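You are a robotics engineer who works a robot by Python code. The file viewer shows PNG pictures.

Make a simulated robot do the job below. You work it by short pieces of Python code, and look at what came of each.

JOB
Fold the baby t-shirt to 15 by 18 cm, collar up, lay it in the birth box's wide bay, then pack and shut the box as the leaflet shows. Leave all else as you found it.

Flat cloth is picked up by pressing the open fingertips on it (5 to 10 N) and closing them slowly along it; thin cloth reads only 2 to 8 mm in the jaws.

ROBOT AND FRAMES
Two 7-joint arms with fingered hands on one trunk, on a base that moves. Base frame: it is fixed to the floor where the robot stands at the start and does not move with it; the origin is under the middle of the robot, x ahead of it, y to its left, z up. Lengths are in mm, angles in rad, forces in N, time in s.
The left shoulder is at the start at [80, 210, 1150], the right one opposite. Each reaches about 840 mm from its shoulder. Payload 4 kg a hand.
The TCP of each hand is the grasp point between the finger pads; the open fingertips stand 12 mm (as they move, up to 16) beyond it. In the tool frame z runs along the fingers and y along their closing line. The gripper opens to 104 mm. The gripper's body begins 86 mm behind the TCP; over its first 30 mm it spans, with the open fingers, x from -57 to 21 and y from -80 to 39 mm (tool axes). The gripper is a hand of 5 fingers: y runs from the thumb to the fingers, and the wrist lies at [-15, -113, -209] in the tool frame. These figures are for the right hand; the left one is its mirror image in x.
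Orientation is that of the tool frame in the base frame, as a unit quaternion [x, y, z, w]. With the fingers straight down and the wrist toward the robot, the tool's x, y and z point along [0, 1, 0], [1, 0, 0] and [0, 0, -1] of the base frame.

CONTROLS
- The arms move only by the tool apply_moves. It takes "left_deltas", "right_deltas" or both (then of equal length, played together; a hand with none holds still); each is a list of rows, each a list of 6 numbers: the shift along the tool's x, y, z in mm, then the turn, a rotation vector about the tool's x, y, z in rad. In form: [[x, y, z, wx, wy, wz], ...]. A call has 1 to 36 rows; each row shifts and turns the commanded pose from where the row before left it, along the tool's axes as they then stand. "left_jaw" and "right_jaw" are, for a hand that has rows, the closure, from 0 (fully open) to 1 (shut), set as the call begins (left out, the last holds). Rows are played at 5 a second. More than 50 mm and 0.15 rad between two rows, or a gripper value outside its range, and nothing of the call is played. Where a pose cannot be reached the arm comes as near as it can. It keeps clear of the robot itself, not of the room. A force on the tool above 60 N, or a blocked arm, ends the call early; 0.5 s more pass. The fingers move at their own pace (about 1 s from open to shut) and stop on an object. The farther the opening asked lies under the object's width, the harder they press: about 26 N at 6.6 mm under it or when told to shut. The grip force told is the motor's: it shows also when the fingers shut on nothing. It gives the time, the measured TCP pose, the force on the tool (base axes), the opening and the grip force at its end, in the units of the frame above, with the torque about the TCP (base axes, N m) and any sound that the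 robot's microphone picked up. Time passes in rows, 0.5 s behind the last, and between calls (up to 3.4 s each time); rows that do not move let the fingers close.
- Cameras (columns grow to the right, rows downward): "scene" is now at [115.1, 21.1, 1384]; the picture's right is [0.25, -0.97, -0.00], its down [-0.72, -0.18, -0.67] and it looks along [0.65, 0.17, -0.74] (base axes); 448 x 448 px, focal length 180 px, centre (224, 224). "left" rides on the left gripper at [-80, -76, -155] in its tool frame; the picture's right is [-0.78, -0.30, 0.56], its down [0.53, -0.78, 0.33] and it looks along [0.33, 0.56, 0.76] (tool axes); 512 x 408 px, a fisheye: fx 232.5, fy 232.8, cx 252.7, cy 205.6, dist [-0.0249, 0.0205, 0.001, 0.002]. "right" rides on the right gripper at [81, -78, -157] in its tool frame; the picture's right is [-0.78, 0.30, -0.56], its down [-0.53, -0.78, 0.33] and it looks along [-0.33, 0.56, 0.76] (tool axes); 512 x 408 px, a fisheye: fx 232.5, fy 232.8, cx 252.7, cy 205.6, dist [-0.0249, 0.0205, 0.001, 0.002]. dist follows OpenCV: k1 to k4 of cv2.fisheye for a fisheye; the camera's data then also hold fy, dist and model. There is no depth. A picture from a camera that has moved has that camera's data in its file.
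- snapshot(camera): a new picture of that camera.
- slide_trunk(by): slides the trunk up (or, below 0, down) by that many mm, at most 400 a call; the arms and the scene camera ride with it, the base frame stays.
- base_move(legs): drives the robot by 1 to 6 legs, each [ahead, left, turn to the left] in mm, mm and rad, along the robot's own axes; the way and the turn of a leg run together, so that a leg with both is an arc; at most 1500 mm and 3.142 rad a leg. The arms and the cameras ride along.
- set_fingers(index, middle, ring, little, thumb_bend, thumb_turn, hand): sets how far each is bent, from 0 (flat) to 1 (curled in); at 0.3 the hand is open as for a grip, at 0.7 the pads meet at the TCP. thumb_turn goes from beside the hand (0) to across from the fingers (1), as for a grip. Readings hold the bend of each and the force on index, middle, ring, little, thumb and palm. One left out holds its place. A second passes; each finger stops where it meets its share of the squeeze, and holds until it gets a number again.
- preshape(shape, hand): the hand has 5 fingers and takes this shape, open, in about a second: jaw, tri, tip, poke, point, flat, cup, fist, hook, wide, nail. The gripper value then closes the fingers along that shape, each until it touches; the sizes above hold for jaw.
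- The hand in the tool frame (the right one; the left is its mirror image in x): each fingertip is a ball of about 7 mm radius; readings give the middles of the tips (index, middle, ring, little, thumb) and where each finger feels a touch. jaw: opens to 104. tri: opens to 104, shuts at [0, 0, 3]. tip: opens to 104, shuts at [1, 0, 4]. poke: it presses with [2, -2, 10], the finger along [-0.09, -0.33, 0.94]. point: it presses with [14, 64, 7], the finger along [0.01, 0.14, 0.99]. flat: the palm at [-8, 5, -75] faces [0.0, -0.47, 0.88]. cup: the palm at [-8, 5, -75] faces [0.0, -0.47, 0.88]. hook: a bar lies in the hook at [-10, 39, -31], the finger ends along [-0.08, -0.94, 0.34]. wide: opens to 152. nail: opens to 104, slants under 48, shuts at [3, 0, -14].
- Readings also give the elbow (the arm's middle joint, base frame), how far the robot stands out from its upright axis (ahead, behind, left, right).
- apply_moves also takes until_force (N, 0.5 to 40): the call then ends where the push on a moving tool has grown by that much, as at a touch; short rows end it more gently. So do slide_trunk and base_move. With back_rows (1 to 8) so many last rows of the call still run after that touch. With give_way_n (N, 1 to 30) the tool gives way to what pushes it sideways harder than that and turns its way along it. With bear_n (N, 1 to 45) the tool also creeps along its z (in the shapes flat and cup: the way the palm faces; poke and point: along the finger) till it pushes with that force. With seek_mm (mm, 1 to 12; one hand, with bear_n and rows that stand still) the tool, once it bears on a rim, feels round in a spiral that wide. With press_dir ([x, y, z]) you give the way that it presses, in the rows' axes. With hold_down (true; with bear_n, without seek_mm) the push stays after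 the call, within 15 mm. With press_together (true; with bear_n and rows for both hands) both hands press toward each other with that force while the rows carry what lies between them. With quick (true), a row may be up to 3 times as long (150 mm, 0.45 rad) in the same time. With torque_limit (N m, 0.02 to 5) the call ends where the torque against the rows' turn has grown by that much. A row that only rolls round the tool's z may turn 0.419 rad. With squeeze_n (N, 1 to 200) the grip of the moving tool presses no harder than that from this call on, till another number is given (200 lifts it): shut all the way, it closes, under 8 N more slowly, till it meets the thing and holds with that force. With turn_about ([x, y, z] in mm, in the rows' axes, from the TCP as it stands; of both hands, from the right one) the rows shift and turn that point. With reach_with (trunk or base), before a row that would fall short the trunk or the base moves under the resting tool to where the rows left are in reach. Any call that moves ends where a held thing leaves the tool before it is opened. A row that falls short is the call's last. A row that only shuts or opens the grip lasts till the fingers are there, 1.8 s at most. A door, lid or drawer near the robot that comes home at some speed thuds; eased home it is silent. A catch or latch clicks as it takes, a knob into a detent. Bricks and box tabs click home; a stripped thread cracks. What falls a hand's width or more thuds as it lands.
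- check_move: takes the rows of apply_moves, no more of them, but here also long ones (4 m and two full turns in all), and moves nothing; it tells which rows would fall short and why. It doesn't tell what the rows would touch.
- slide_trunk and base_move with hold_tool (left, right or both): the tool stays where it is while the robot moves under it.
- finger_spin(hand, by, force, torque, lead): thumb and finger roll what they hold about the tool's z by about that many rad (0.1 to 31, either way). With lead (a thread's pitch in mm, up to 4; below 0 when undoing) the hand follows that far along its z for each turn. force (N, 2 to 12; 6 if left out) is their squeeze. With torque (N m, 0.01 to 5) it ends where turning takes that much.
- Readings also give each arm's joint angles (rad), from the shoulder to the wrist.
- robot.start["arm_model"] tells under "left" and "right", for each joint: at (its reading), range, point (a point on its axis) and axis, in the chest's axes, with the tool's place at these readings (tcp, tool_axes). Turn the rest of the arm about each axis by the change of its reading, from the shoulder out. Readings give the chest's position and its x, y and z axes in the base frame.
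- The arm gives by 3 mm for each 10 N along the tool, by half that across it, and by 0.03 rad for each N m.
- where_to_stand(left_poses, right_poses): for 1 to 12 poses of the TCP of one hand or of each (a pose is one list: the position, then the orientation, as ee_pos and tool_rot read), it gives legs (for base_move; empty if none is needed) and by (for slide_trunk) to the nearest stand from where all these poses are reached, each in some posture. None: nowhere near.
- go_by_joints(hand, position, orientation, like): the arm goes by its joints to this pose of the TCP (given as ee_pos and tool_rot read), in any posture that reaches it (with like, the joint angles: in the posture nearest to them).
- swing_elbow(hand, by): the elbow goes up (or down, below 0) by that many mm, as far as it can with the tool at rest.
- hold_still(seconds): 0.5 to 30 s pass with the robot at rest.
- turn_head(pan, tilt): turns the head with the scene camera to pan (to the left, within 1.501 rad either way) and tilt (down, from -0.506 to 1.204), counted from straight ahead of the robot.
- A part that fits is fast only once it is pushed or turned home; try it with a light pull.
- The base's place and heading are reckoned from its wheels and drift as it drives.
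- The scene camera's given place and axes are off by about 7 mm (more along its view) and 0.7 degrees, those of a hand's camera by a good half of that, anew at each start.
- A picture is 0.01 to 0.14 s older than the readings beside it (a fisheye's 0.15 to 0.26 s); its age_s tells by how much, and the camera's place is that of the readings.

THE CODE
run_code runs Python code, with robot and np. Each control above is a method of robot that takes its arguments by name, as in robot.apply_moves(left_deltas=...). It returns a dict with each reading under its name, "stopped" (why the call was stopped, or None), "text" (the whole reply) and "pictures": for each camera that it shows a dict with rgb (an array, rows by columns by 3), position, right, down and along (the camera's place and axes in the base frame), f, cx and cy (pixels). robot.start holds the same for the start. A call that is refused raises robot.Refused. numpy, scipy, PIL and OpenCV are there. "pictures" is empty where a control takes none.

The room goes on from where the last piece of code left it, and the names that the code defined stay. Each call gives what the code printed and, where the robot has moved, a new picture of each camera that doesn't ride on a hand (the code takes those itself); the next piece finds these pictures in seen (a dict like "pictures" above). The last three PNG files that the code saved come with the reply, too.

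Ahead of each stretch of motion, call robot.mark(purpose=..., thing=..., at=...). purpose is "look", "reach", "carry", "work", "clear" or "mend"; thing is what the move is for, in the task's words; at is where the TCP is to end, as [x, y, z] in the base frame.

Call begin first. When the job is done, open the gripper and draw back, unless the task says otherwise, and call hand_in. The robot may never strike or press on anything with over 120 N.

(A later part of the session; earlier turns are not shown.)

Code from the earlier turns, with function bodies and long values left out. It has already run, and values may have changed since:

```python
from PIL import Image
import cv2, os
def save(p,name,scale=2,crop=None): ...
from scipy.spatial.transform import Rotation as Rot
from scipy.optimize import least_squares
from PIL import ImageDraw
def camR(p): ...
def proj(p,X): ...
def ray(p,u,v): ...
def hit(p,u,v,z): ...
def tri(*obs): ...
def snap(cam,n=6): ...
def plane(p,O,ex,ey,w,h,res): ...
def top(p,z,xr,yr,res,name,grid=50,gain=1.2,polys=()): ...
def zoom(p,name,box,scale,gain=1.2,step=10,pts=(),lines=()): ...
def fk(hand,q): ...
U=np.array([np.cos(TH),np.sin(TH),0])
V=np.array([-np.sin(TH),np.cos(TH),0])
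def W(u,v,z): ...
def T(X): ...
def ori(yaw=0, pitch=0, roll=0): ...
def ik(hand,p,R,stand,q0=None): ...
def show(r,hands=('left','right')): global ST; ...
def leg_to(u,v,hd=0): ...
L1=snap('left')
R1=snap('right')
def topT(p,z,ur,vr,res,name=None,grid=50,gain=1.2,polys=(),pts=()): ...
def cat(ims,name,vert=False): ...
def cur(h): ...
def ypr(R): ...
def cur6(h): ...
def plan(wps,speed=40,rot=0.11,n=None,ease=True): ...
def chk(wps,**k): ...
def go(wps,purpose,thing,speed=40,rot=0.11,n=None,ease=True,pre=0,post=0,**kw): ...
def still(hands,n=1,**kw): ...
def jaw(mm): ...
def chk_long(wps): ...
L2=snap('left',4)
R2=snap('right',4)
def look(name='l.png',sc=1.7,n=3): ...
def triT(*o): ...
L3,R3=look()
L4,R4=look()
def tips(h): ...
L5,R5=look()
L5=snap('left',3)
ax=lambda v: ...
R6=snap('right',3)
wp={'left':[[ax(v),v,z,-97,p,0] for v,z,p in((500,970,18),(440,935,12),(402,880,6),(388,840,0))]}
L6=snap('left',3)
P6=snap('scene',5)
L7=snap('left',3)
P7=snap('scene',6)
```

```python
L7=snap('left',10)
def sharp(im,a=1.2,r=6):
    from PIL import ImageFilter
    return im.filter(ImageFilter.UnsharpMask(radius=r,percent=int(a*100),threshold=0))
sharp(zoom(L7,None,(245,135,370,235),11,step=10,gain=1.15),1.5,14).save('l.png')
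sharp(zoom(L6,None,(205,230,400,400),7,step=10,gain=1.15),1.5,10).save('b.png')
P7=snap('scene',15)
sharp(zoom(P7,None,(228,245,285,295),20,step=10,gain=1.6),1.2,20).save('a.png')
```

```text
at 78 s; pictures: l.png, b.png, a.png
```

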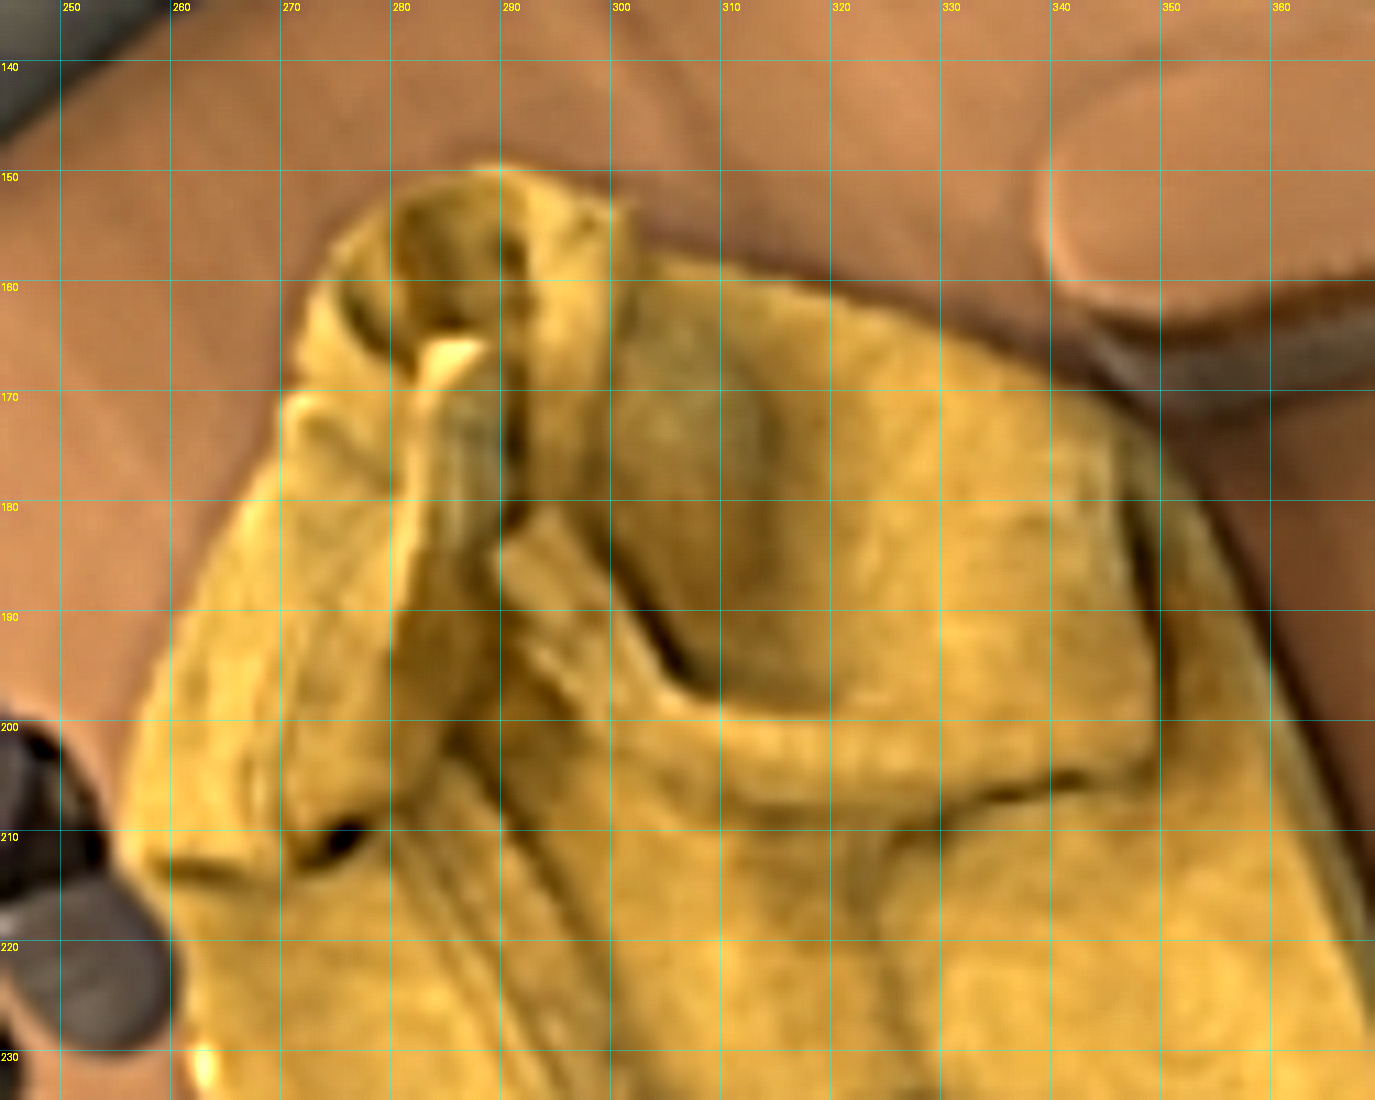

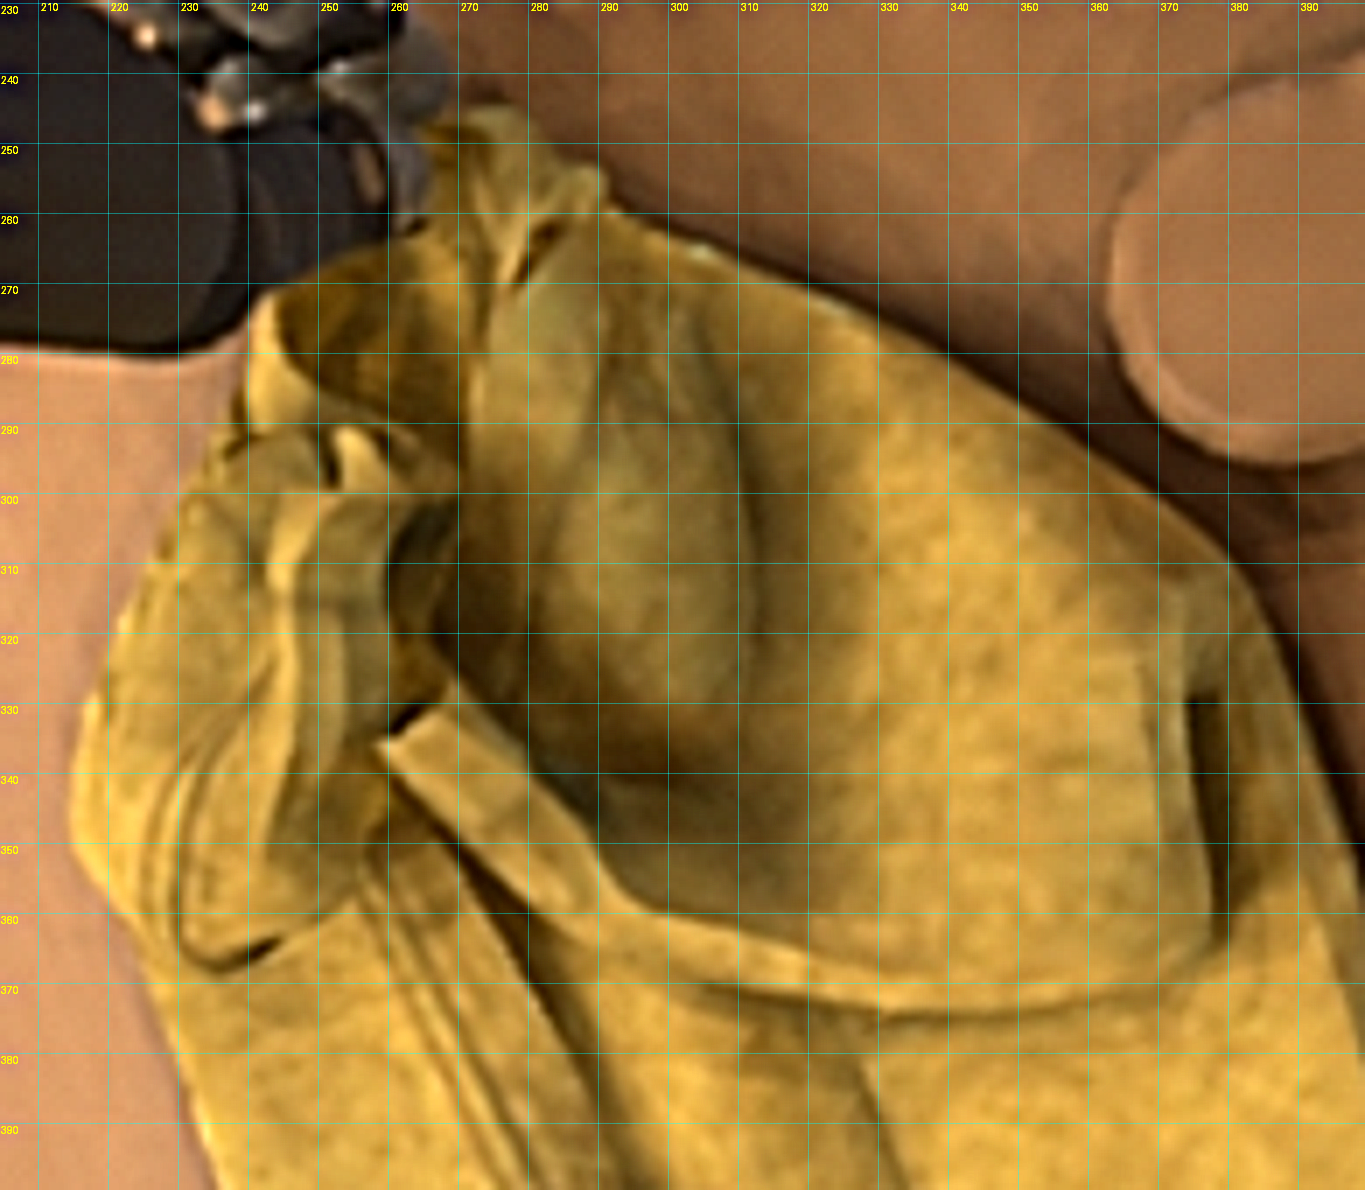

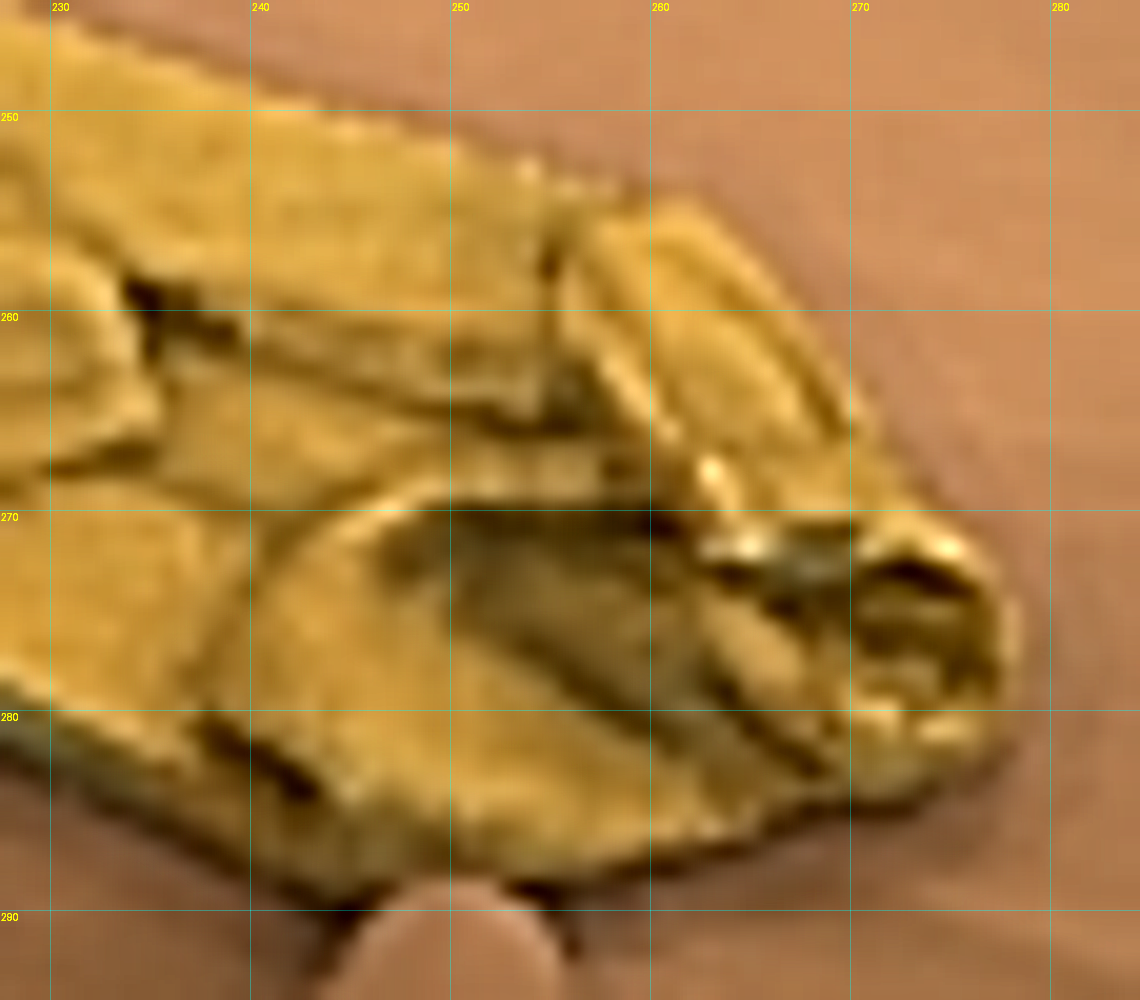

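```python
wp={'left':[[805,470,925,-95,0,0],[805,425,905,-97,0,0]],'right':[[690,270,990,30,10,0],[690,360,935,55,0,0]]}
chk(wp,speed=35)
r=go(wp,'mend','baby t-shirt',speed=35,right_jaw=jaw(30))
L8=snap('left',6);R8=snap('right',6)
cat([zoom(L8,None,(0,0,512,408),1.7,step=0,gain=1),zoom(R8,None,(0,0,512,408),1.7,step=0)],'a.png')
def around(p,X,name,half=80,scale=8,gain=1.15,step=10,**k):
    c=proj(p,W(*X)); b=(int(max(0,c[0]-half)),int(max(0,c[1]-half*.85)),int(min(p['rgb'].shape[1],c[0]+half)),int(min(p['rgb'].shape[0],c[1]+half*.85)))
    im=sharp(zoom(p,None,b,scale,gain=gain,step=step,**k),1.0,scale*1.2)
    if name: im.save(name)
    return im
around(L8,(765,445,835),'l.png');around(R8,(765,445,835),'r.png')
```

```text
11 rows: every row is in reach
left fingertips at the last pose, as now bent (base frame): [[715.0, 537.0, 900.0], [732.0, 538.0, 900.0], [748.0, 539.0, 904.0], [764.0, 537.0, 916.0], [718.0, 582.0, 901.0]]
right fingertips at the last pose, as now bent (base frame): [[632.0, 523.0, 931.0], [647.0, 516.0, 931.0], [662.0, 509.0, 934.0], [676.0, 502.0, 951.0], [595.0, 429.0, 932.0]]
t 80.6 stopped: None base [219.5, 517.3, 0.189] chest z 1199.6
  left uvz [807.4 423.9 903.8] F [0.9, 0.3, -0.2] gap 31.8 grip 0.0 ff [0.1, 0.0, 0.1, 0.1, 0.1, 0.0] elb [ 609.  705. 1002.]
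  right uvz [688.2 359.4 934.1] F [-1.0, -0.1, -0.7] gap 30.2 grip 0.0 ff [0.0, 0.0, 0.1, 0.1, 0.0, 0.0] elb [454. 147. 934.]
  # left joints allow a turn about the tool's z of: [1.222, -3.665]
  # right joints allow a turn about the tool's z of: [1.222, -3.316]
    left ypr [-96.8  -0.1  -0.2] q [ 0.    0.91 -0.65  1.15  1.09 -1.56 -1.  ]
    right ypr [54.9  0.  -0.1] q [ 0.96  0.49 -1.08  2.15  0.86 -1.7  -0.34]
at 81 s; pictures: scene, a.png, l.png, r.png
```

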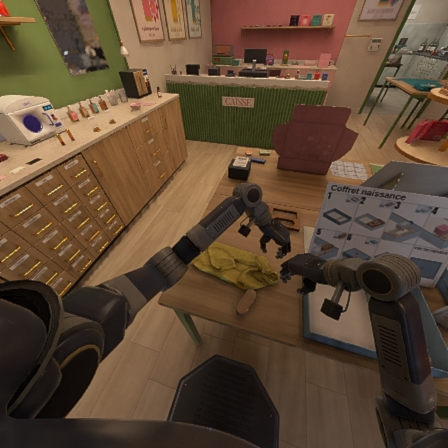

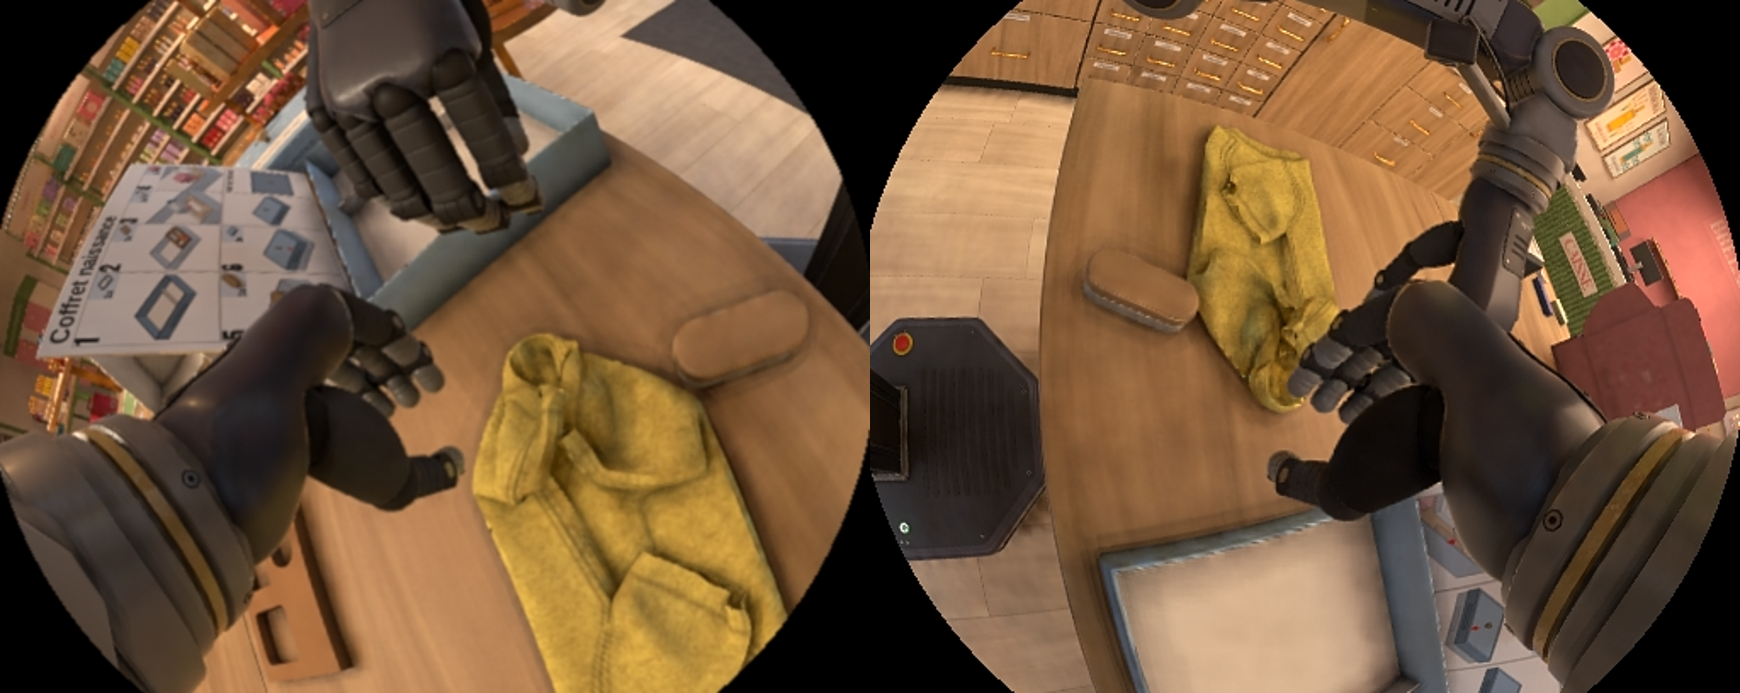

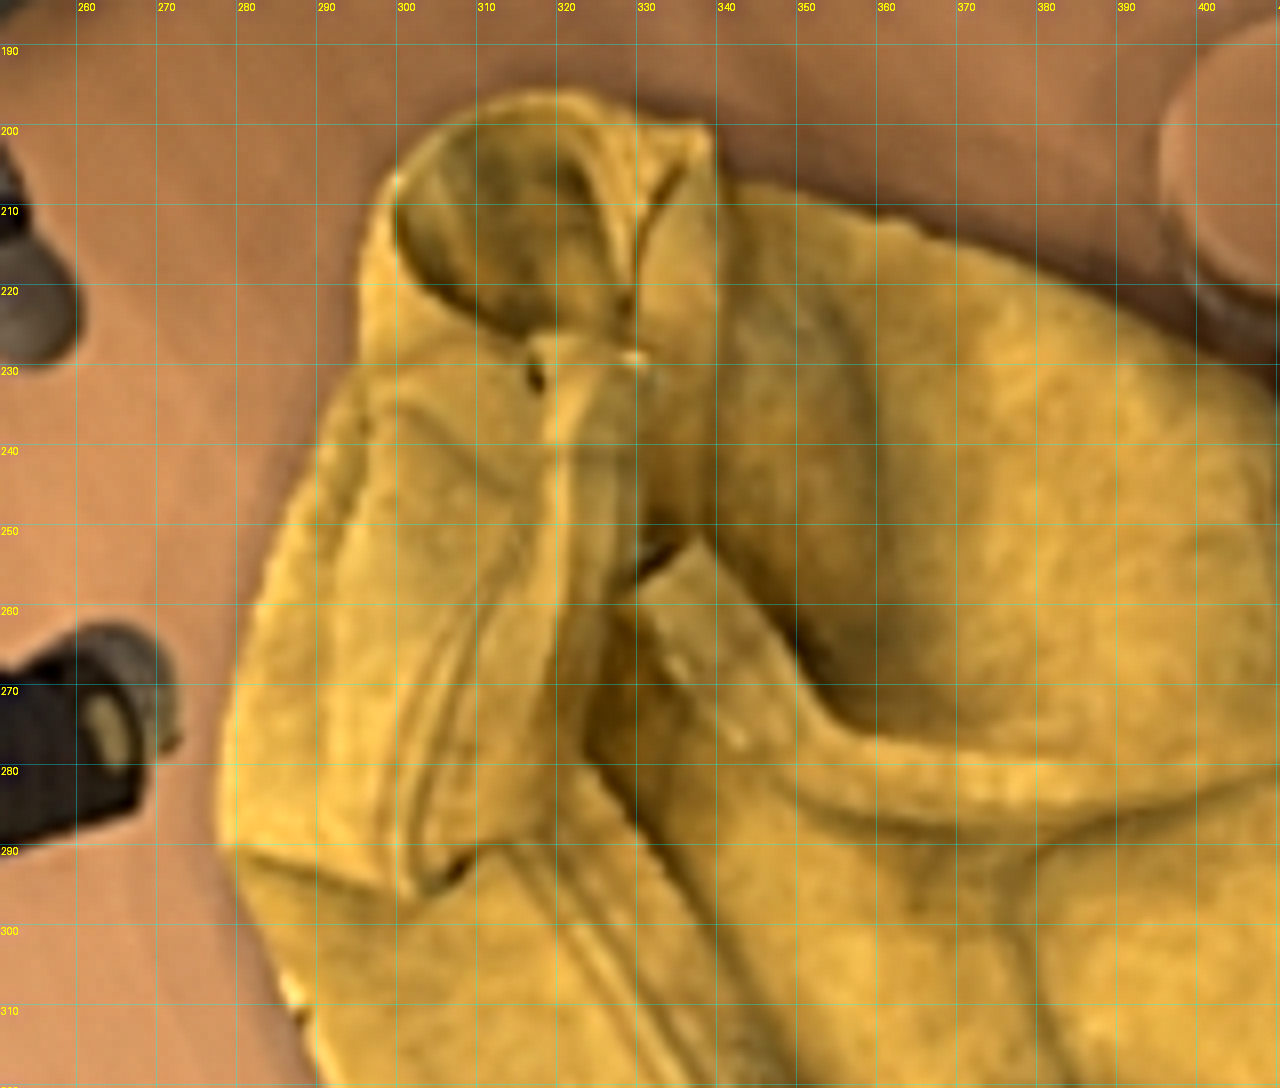

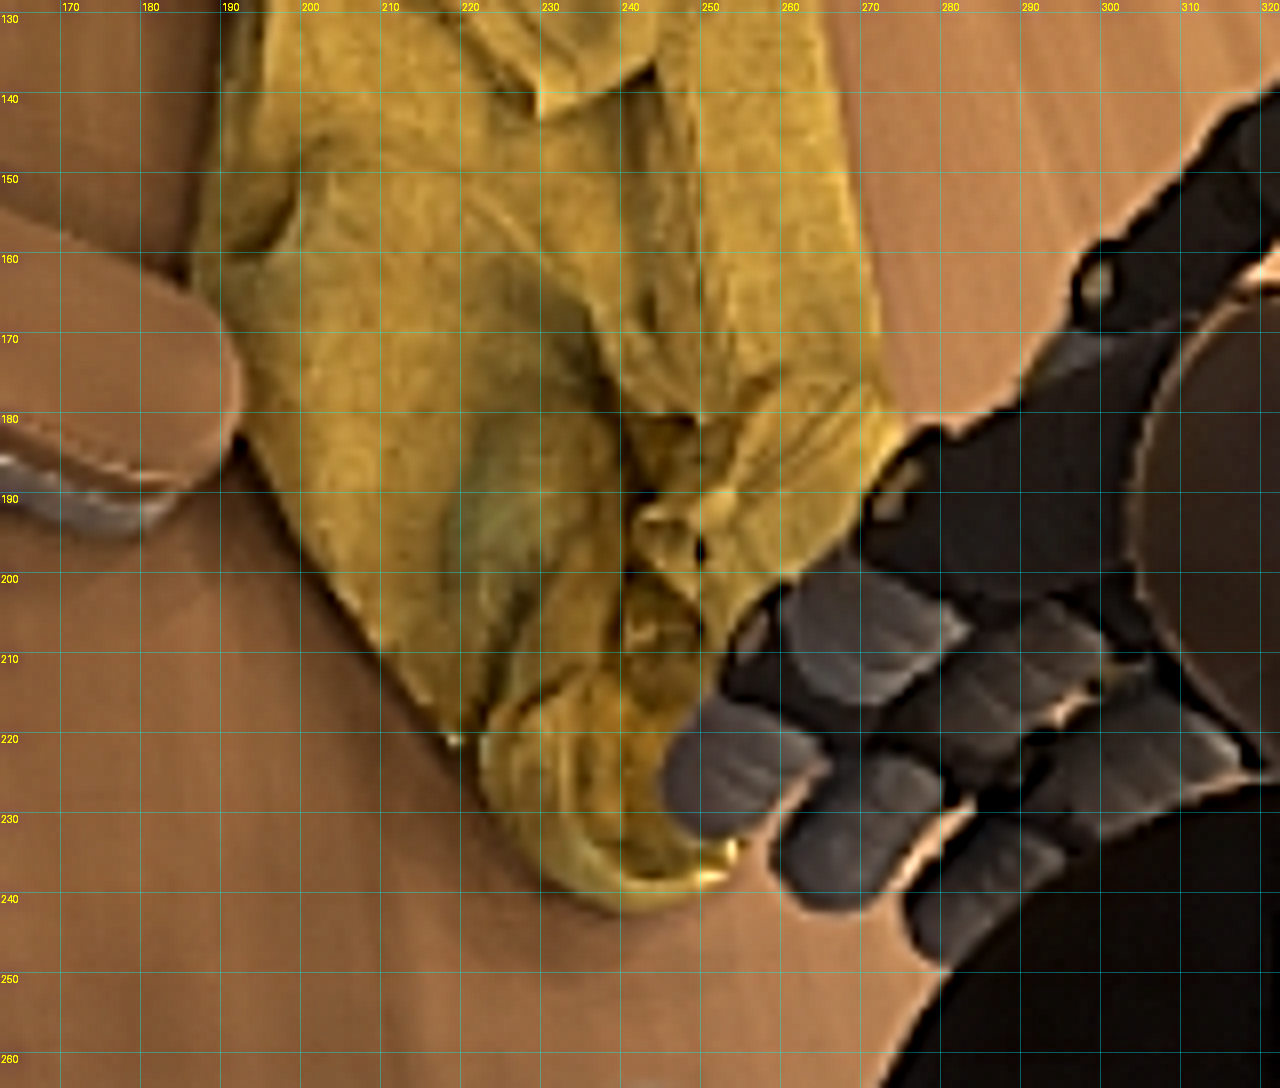

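```python
from scipy.ndimage import gaussian_filter, uniform_filter
def sweep(ps,ur,vr,zs,res=1.0,sig=4,hp=6):
    w=int((vr[1]-vr[0])/res);h=int((ur[1]-ur[0])/res); S=[];I=[]
    for z in zs:
        g=[]
        for p in ps:
            a=plane(p,W(ur[1],vr[1],z),-V,-U,w,h,res); 
            if p is ps[0]: I.append(a)
            a=np.log(a.mean(2)+10); a=gaussian_filter(a,0.6)-gaussian_filter(a,hp); g.append(a)
        s=0
        for i in range(1,len(g)):
            s=s+gaussian_filter(g[0]*g[i],sig)/np.sqrt(gaussian_filter(g[0]**2,sig)*gaussian_filter(g[i]**2,sig)+1e-9)
        S.append(s/(len(g)-1))
    S=np.array(S); k=gaussian_filter(S,(0.7,1,1)).argmax(0); I=np.array(I)
    img=np.take_along_axis(I,k[None,...,None],0)[0]
    return np.array(zs)[k],S.max(0),img
def showH(H,C,img,ur,vr,name,sc=4,zr=(815,865),res=1.0):
    col=cv2.applyColorMap(np.clip((H-zr[0])/(zr[1]-zr[0])*255,0,255).astype(np.uint8),cv2.COLORMAP_JET)[...,::-1].copy(); col[C<0.45]=0
    out=[]
    for a in (img,col):
        im=Image.fromarray(np.clip(a,0,255).astype(np.uint8)).resize((a.shape[1]*sc,a.shape[0]*sc),Image.BICUBIC); d=ImageDraw.Draw(im,'RGBA')
        for x in range(-(-ur[0]//20)*20,ur[1],20):
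            r=(ur[1]-x)*sc/res; d.line([(0,r),(im.width,r)],fill=(255,255,255,70)); d.text((2,r-11),str(x))
        for y in range(-(-vr[0]//20)*20,vr[1],20):
            c=(vr[1]-y)*sc/res; d.line([(c,0),(c,im.height)],fill=(255,255,255,70)); d.text((c+2,2),str(y))
        out.append(im)
    cat(out,name)
ur,vr=(670,860),(360,560)
H,C,img=sweep([L8,L7],ur,vr,np.arange(812,872,1.5)); showH(H,C,img,ur,vr,'a.png')
print('near tip',triT((L8,329,258),(L7,289.5,185),(R8,250,181)),triT((L8,329,258),(L7,289.5,185)))
print('near tip b',triT((L8,338,251.5),(L7,295,180),(R8,241,182)),triT((L8,338,251.5),(L7,295,180)))
print('far tip',triT((L8,330,229),(L7,288,166),(R8,242,193)),triT((L8,330,229),(L7,288,166)))
print('far elbow',triT((L8,302,297),(L7,270.5,214),(R8,260,175)),triT((L8,302,297),(L7,270.5,214)))
print('near bend',triT((L8,355,276),(L7,307,198.5)))
```

```text
near tip (array([765.2, 458.4, 859.2]), [5.3, 2.3, 1.6]) (array([768.7, 448. , 839.3]), [0.3, 0.2])
near tip b (array([754.7, 457.1, 856.2]), [4.9, 1.3, 3.0]) (array([757.7, 449.1, 842.7]), [0.2, 0.1])
far tip (array([749.5, 437.9, 863.4]), [4.7, 2.5, 4.3]) (array([752.6, 429.5, 852.7]), [1.6, 1.1])
far elbow (array([805.7, 474.1, 847.3]), [7.8, 2.9, 6.2]) (array([815.3, 464.1, 831. ]), [0.1, 0.0])
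near bend (array([758.4, 476.4, 829. ]), [0.1, 0.0])
at 81 s; pictures: a.png
```

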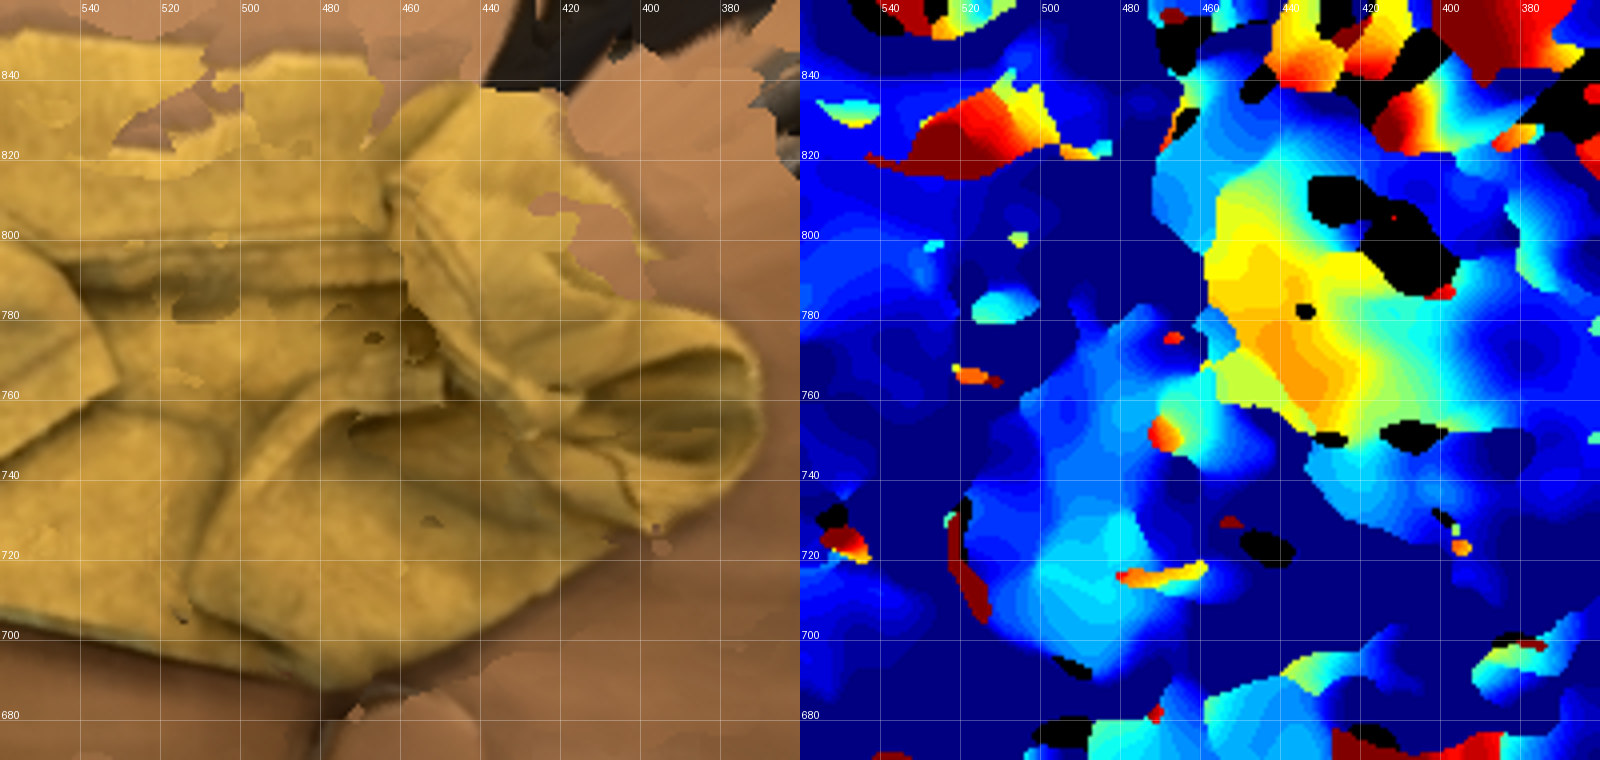

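```python
PICS=[('left',p) for p in (L1,L2,L3,L4,L5,L6,L7,L8)]+[('right',p) for p in (R1,R2,R3,R4,R5,R6,R8)]+[('scene',P7)]
sift=cv2.SIFT_create(contrastThreshold=0.012)
def feats(p):
    if 'kp' in p: return
    a=np.clip(p['rgb'],0,255).astype(np.uint8); g=cv2.resize(cv2.cvtColor(a,cv2.COLOR_RGB2GRAY),None,fx=2,fy=2,interpolation=cv2.INTER_CUBIC)
    hsv=cv2.cvtColor(a,cv2.COLOR_RGB2HSV); m=~((hsv[...,0]>18)&(hsv[...,0]<32)&(hsv[...,1]>150))
    if p.get('model')=='fisheye':
        yy,xx=np.mgrid[:408,:512]; m&=np.hypot(xx-252.7,yy-205.6)<250
    m=cv2.erode(m.astype(np.uint8),np.ones((5,5)))
    k,d=sift.detectAndCompute(g,cv2.resize(m,None,fx=2,fy=2,interpolation=cv2.INTER_NEAREST))
    p['kp']=(np.array([q.pt for q in k])-0.25+0.5)/2-0.5; d=np.sqrt(d/(d.sum(1,keepdims=True)+1e-6)); p['des']=d.astype(np.float32)
    R=camR(p); p['cr']=np.array([R@ray(p,*q) for q in p['kp']])
for c,p in PICS: feats(p)
def epi(o1,d1,o2,d2):
    b=o2-o1; n1=np.cross(b,d1); n2=np.cross(b,d2); e=(n1*d2).sum(-1)
    return e/np.sqrt((n1**2).sum(-1)+(n2**2).sum(-1)+1e-9)
def match(p,q):
    D=p['des']@q['des'].T; j=D.argmax(1); i=np.arange(len(j)); s=np.sort(D,1)
    ok=(D.argmax(0)[j]==i)&(np.sqrt(2-2*s[:,-1]+1e-6)<0.8*np.sqrt(2-2*s[:,-2]+1e-6)); i=i[ok];j=j[ok]
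    d1=p['cr'][i]@camR(p); d2=q['cr'][j]@camR(q); e=epi(p['position'],d1,q['position'],d2)
    b=q['position']-p['position']; c=(d1*d2).sum(1); t=((d1@b)-c*(d2@b))/(1-c*c+1e-9)
    ok=(abs(e)<0.035)&((t>120)|(c>0.998))&(np.linalg.norm(p['kp'][i]-q['kp'][j],axis=1)>3)
    return i[ok],j[ok]
M={}
def allmatch():
    for a in range(len(PICS)):
        for b in range(a+1,len(PICS)):
            if (a,b) in M or np.linalg.norm(PICS[a][1]['position']-PICS[b][1]['position'])<30: continue
            M[a,b]=match(PICS[a][1],PICS[b][1])
allmatch()
N=np.zeros((len(PICS),)*2,int)
for (a,b),(i,j) in M.items(): N[a,b]=len(i)
print(N)
CI={'left':0,'right':1,'scene':2}
def corr(c,p,x):
    k=x[CI[c]*6:CI[c]*6+6]; R=camR(p); return p['position']+R.T@k[:3], Rot.from_rotvec(k[3:]*0.001).as_matrix().T@R
def res(x):
    C=[corr(c,p,x) for c,p in PICS]; out=[]
    for (a,b),(i,j) in M.items():
        if len(i)<5: continue
        out.append(232*epi(C[a][0],PICS[a][1]['cr'][i]@C[a][1],C[b][0],PICS[b][1]['cr'][j]@C[b][1])*min(1,np.sqrt(40/len(i))))
    return np.concatenate(out)
sig=np.array([3,3,3,6,6,6]*2+[5,5,5,10,10,10.])
def full(x):
    r=res(x); return np.r_[np.sign(r)*np.sqrt(np.log1p((r/0.4)**2)),x/sig]
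print(np.median(abs(res(np.zeros(18)))))
s=least_squares(full,np.zeros(18)); XC=s.x; print(XC.reshape(3,6),np.median(abs(res(XC))))
print(np.sqrt(np.diag(np.linalg.inv(s.jac.T@s.jac))).reshape(3,6))
```

```text
[[  0 152 142 221 180   1   2   1   3   3   2  14   0   5  47  58]
 [  0   0 162 239 211   0   3   3   2  15   6  27   2  10  54  34]
 [  0   0   0 258 233   0   2   0   0   2  36   3   8  10  34  25]
 [  0   0   0   0 217   0   4   3   1  14  14  31  12  15  44  46]
 [  0   0   0   0   0   0   1   0   0   2  14  14   5  12  54  34]
 [  0   0   0   0   0   0 147 208  18   0 118  33   0  28   8   5]
 [  0   0   0   0   0   0   0 271  11   8  18  24  21  21   1   8]
 [  0   0   0   0   0   0   0   0  14   3  52  70  58  35   4   8]
 [  0   0   0   0   0   0   0   0   0  36  66 126  58 264  16  81]
 [  0   0   0   0   0   0   0   0   0   0  23  67  70  17   5  10]
 [  0   0   0   0   0   0   0   0   0   0   0 122 215  96   7  13]
 [  0   0   0   0   0   0   0   0   0   0   0   0 122 113  29  29]
 [  0   0   0   0   0   0   0   0   0   0   0   0   0  45   1   8]
 [  0   0   0   0   0   0   0   0   0   0   0   0   0   0  54 100]
 [  0   0   0   0   0   0   0   0   0   0   0   0   0   0   0  59]
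 [  0   0   0   0   0   0   0   0   0   0   0   0   0   0   0   0]]
0.2929892920321133
[[ -0.285   0.162 -12.71   -4.923  -4.017  -4.822]
 [ -1.159   1.508   0.432  14.786   1.302  -3.648]
 [ 11.076   4.743  -0.168  14.162  -9.473  -0.711]] 0.17486253696343107
[[0.612 0.329 0.493 0.52  0.607 0.51 ]
 [0.419 0.4   0.467 0.545 0.498 0.313]
 [1.074 0.846 0.915 0.845 0.826 0.694]]
at 81 s; pictures: none, as the robot has not moved
```

```python
def fix(c,p):
    q={k:v for k,v in p.items()}; o,R=corr(c,p,XC); q['position']=o; q['right'],q['down'],q['along']=R; q['raw']=p; return q
_snap=snap
def snap(cam,n=5):
    p=_snap(cam,n); ALL.append((cam,p)); return fix(cam,p)
ALL=[]
l7,l8,r8,p7=fix('left',L7),fix('left',L8),fix('right',R8),fix('scene',P7)
tp=np.array([W(*t) for t in np.r_[tips('left'),tips('right')]])
cat([zoom(l8,None,(170,90,340,310),4.5,step=0,pts=tp),zoom(r8,None,(200,100,370,320),4.5,step=0,pts=tp)],'b.png')
print('near tip',triT((l8,329,258),(l7,289.5,185),(r8,250,181)))
print('near tip b',triT((l8,338,251.5),(l7,295,180),(r8,241,182)))
print('far tip',triT((l8,330,229),(l7,288,166),(r8,242,193)))
print('far elbow',triT((l8,302,297),(l7,270.5,214),(r8,260,175)))
print('near bend',triT((l8,355,276),(l7,307,198.5)))
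H,C,img=sweep([l8,l7],ur,vr,np.arange(816,876,1.5)); showH(H,C,img,ur,vr,'a.png',zr=(820,870))
cat([topT(p,826,(600,1180),(280,780),0.85,gain=g) for p,g in((p7,1.4),(l7,1),(r8,1.1))],'c.png')
```

```text
near tip (array([764.4, 461.9, 860.6]), [3.2, 1.2, 1.4])
near tip b (array([753.6, 460.5, 857.8]), [2.9, 1.1, 2.8])
far tip (array([748.2, 440.7, 865.4]), [2.8, 2.9, 4.4])
far elbow (array([806.1, 478.5, 848.4]), [6.2, 3.3, 6.6])
near bend (array([756.2, 484.1, 839.2]), [0.2, 0.1])
at 81 s; pictures: b.png, a.png, c.png
```

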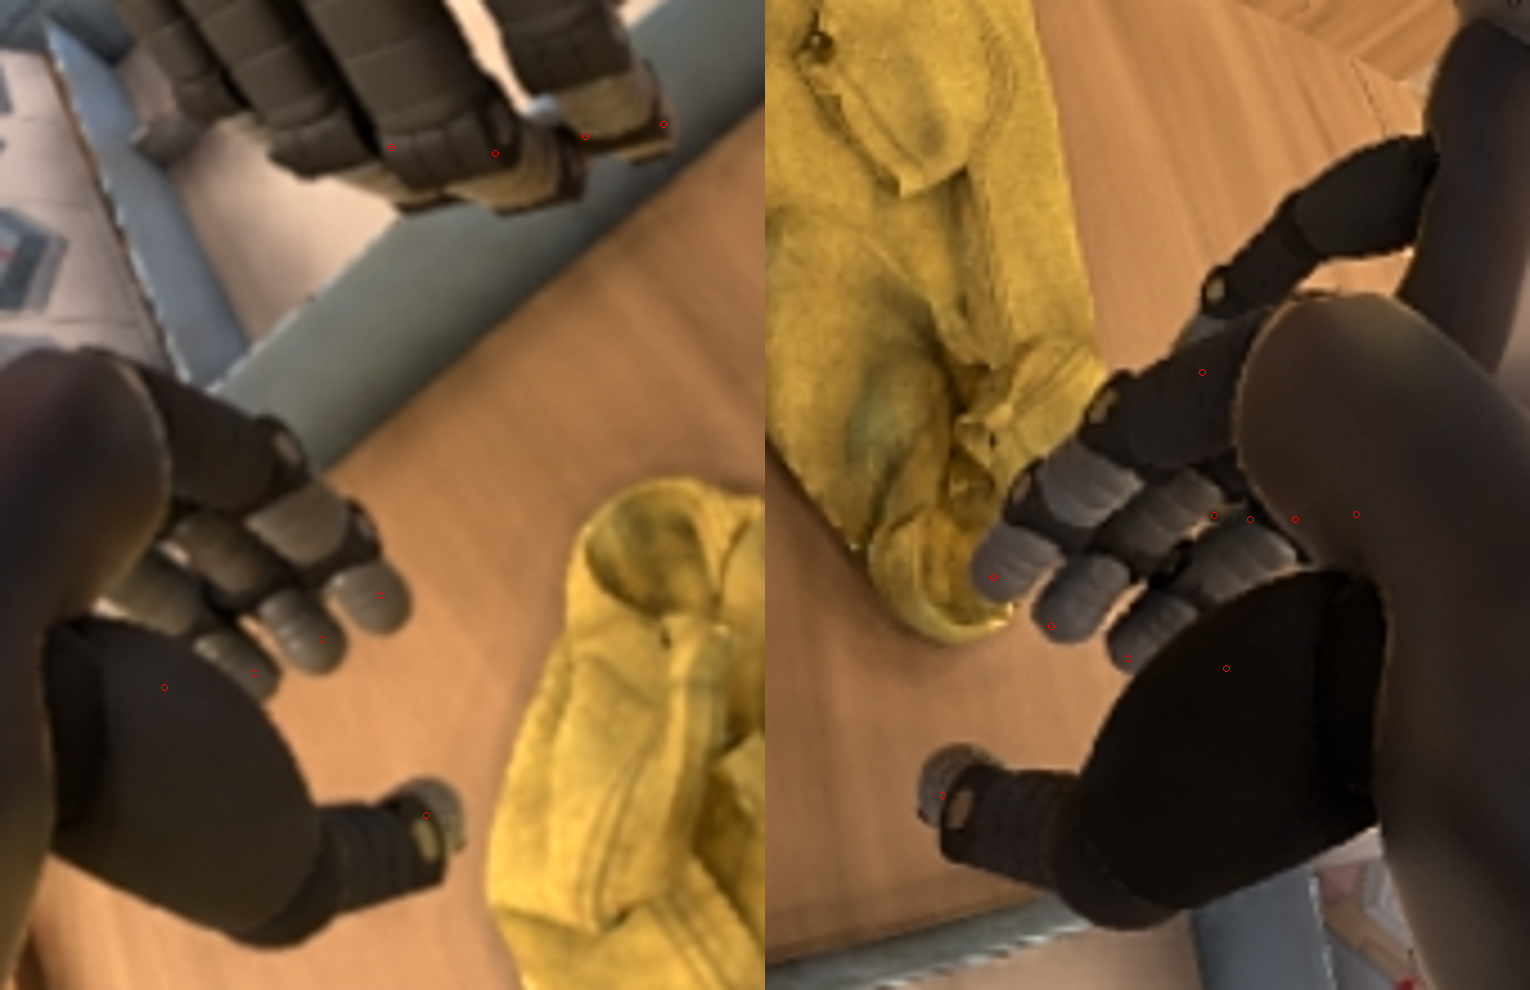

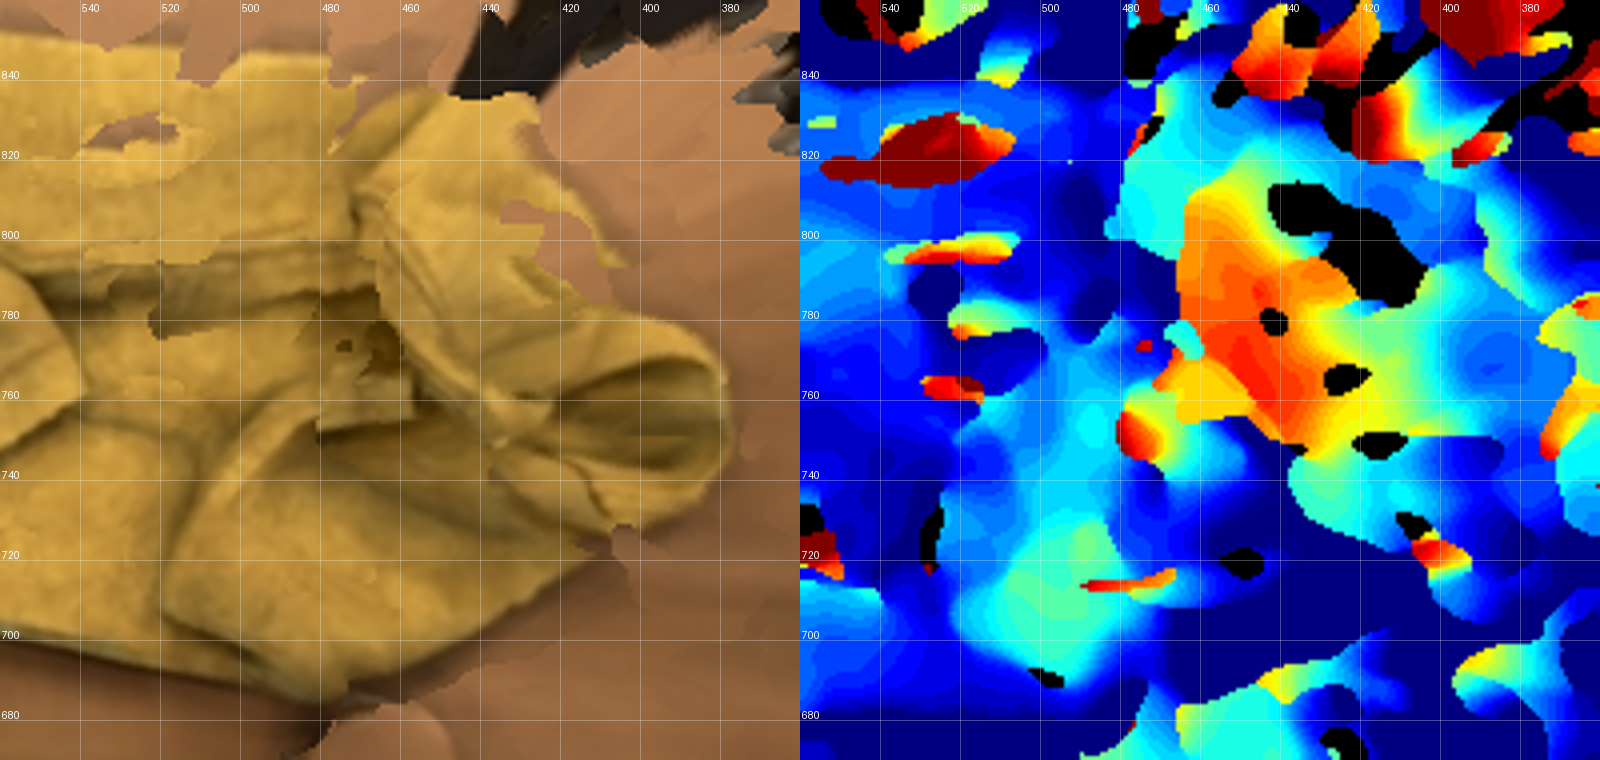

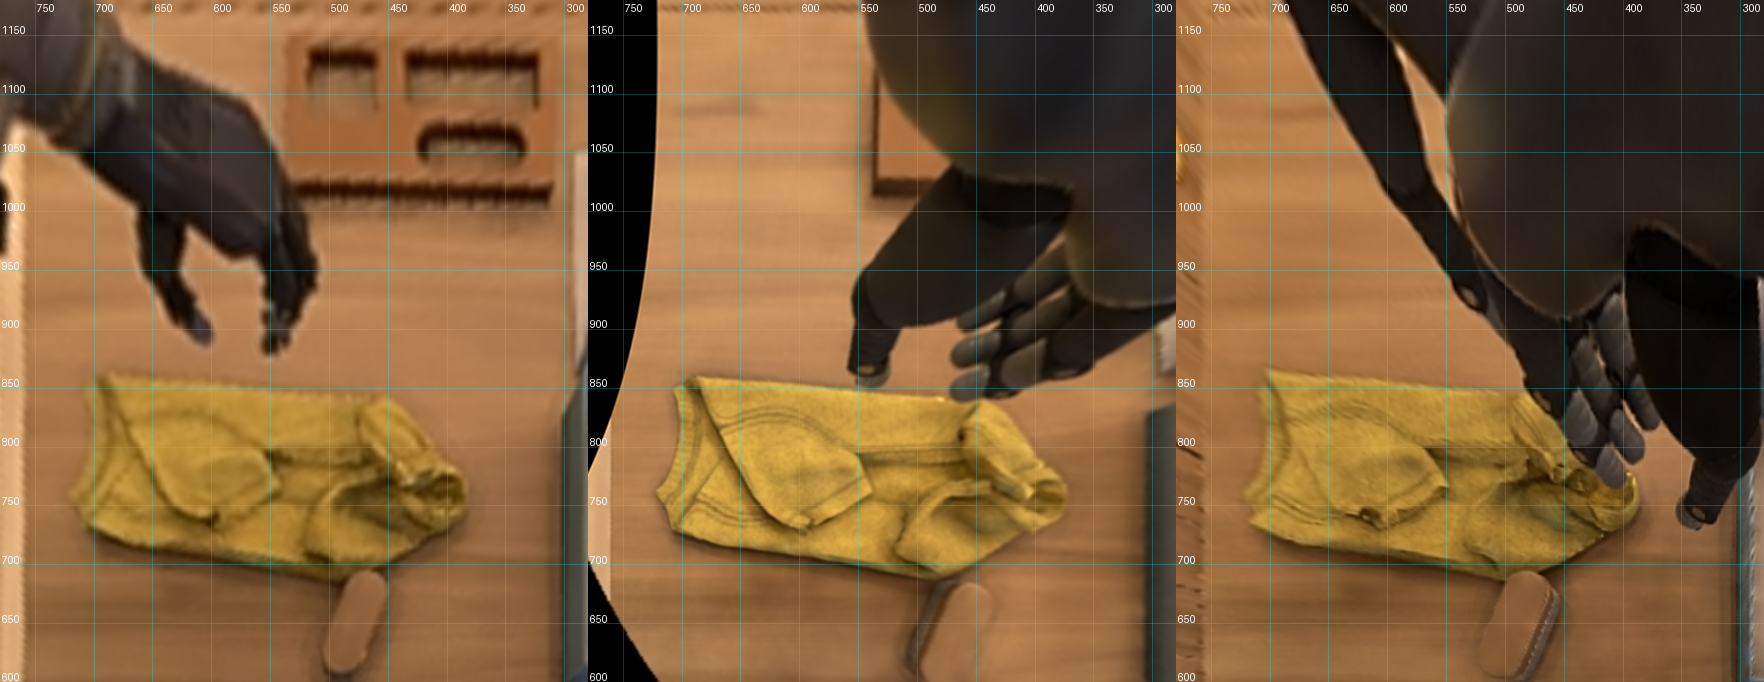

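```python
wp={'left':[[825,540,930,-97,0,0],[835,625,935,-97,0,0],[835,630,935,-97,0,0]],'right':[[700,400,925,53,0,0],[738,470,895,50,0,0],[750,483,875,50,0,0]]}
chk(wp,speed=35)
r=go(wp,'mend','baby t-shirt',speed=35,right_jaw=jaw(26))
l9,r9=snap('left'),snap('right')
cat([around(l9,(750,470,840),None,scale=5,pts=[W(750,485,840)]),around(r9,(750,470,840),None,scale=5,pts=[W(750,485,840)]+[W(t[0],t[1],838) for t in tips('right')])],'a.png')
```

```text
9 rows: every row is in reach
left fingertips at the last pose, as now bent (base frame): [[706.0, 744.0, 932.0], [723.0, 745.0, 932.0], [739.0, 746.0, 936.0], [755.0, 745.0, 948.0], [709.0, 790.0, 933.0]]
right fingertips at the last pose, as now bent (base frame): [[661.0, 630.0, 872.0], [675.0, 621.0, 872.0], [689.0, 613.0, 875.0], [705.0, 608.0, 888.0], [644.0, 589.0, 873.0]]
t 83.4 stopped: None base [219.5, 517.3, 0.189] chest z 1199.5
  left uvz [832.4 631.9 935.9] F [0.3, 0.7, -0.2] gap 31.8 grip 0.1 ff [0.0, 0.0, 0.1, 0.0, 0.0, 0.1] elb [ 593.  792. 1015.]
  right uvz [749.2 483.2 875.5] F [-0.5, 0.0, 0.4] gap 26.1 grip 0.0 ff [0.0, 0.0, 0.1, 0.0, 0.0, 0.0] elb [522. 179. 944.]
  # left joints allow a turn about the tool's z of: [1.745, -4.712]
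  # right joints allow a turn about the tool's z of: [1.396, -3.142]
    left ypr [-96.8  -0.1  -0.2] q [ 0.4   0.96 -0.57  1.15  1.18 -1.87 -1.3 ]
    right ypr [50.5 -0.2 -0.3] q [ 0.48  0.58 -1.13  1.8   0.59 -1.36 -0.02]
at 83 s; pictures: scene, a.png
```

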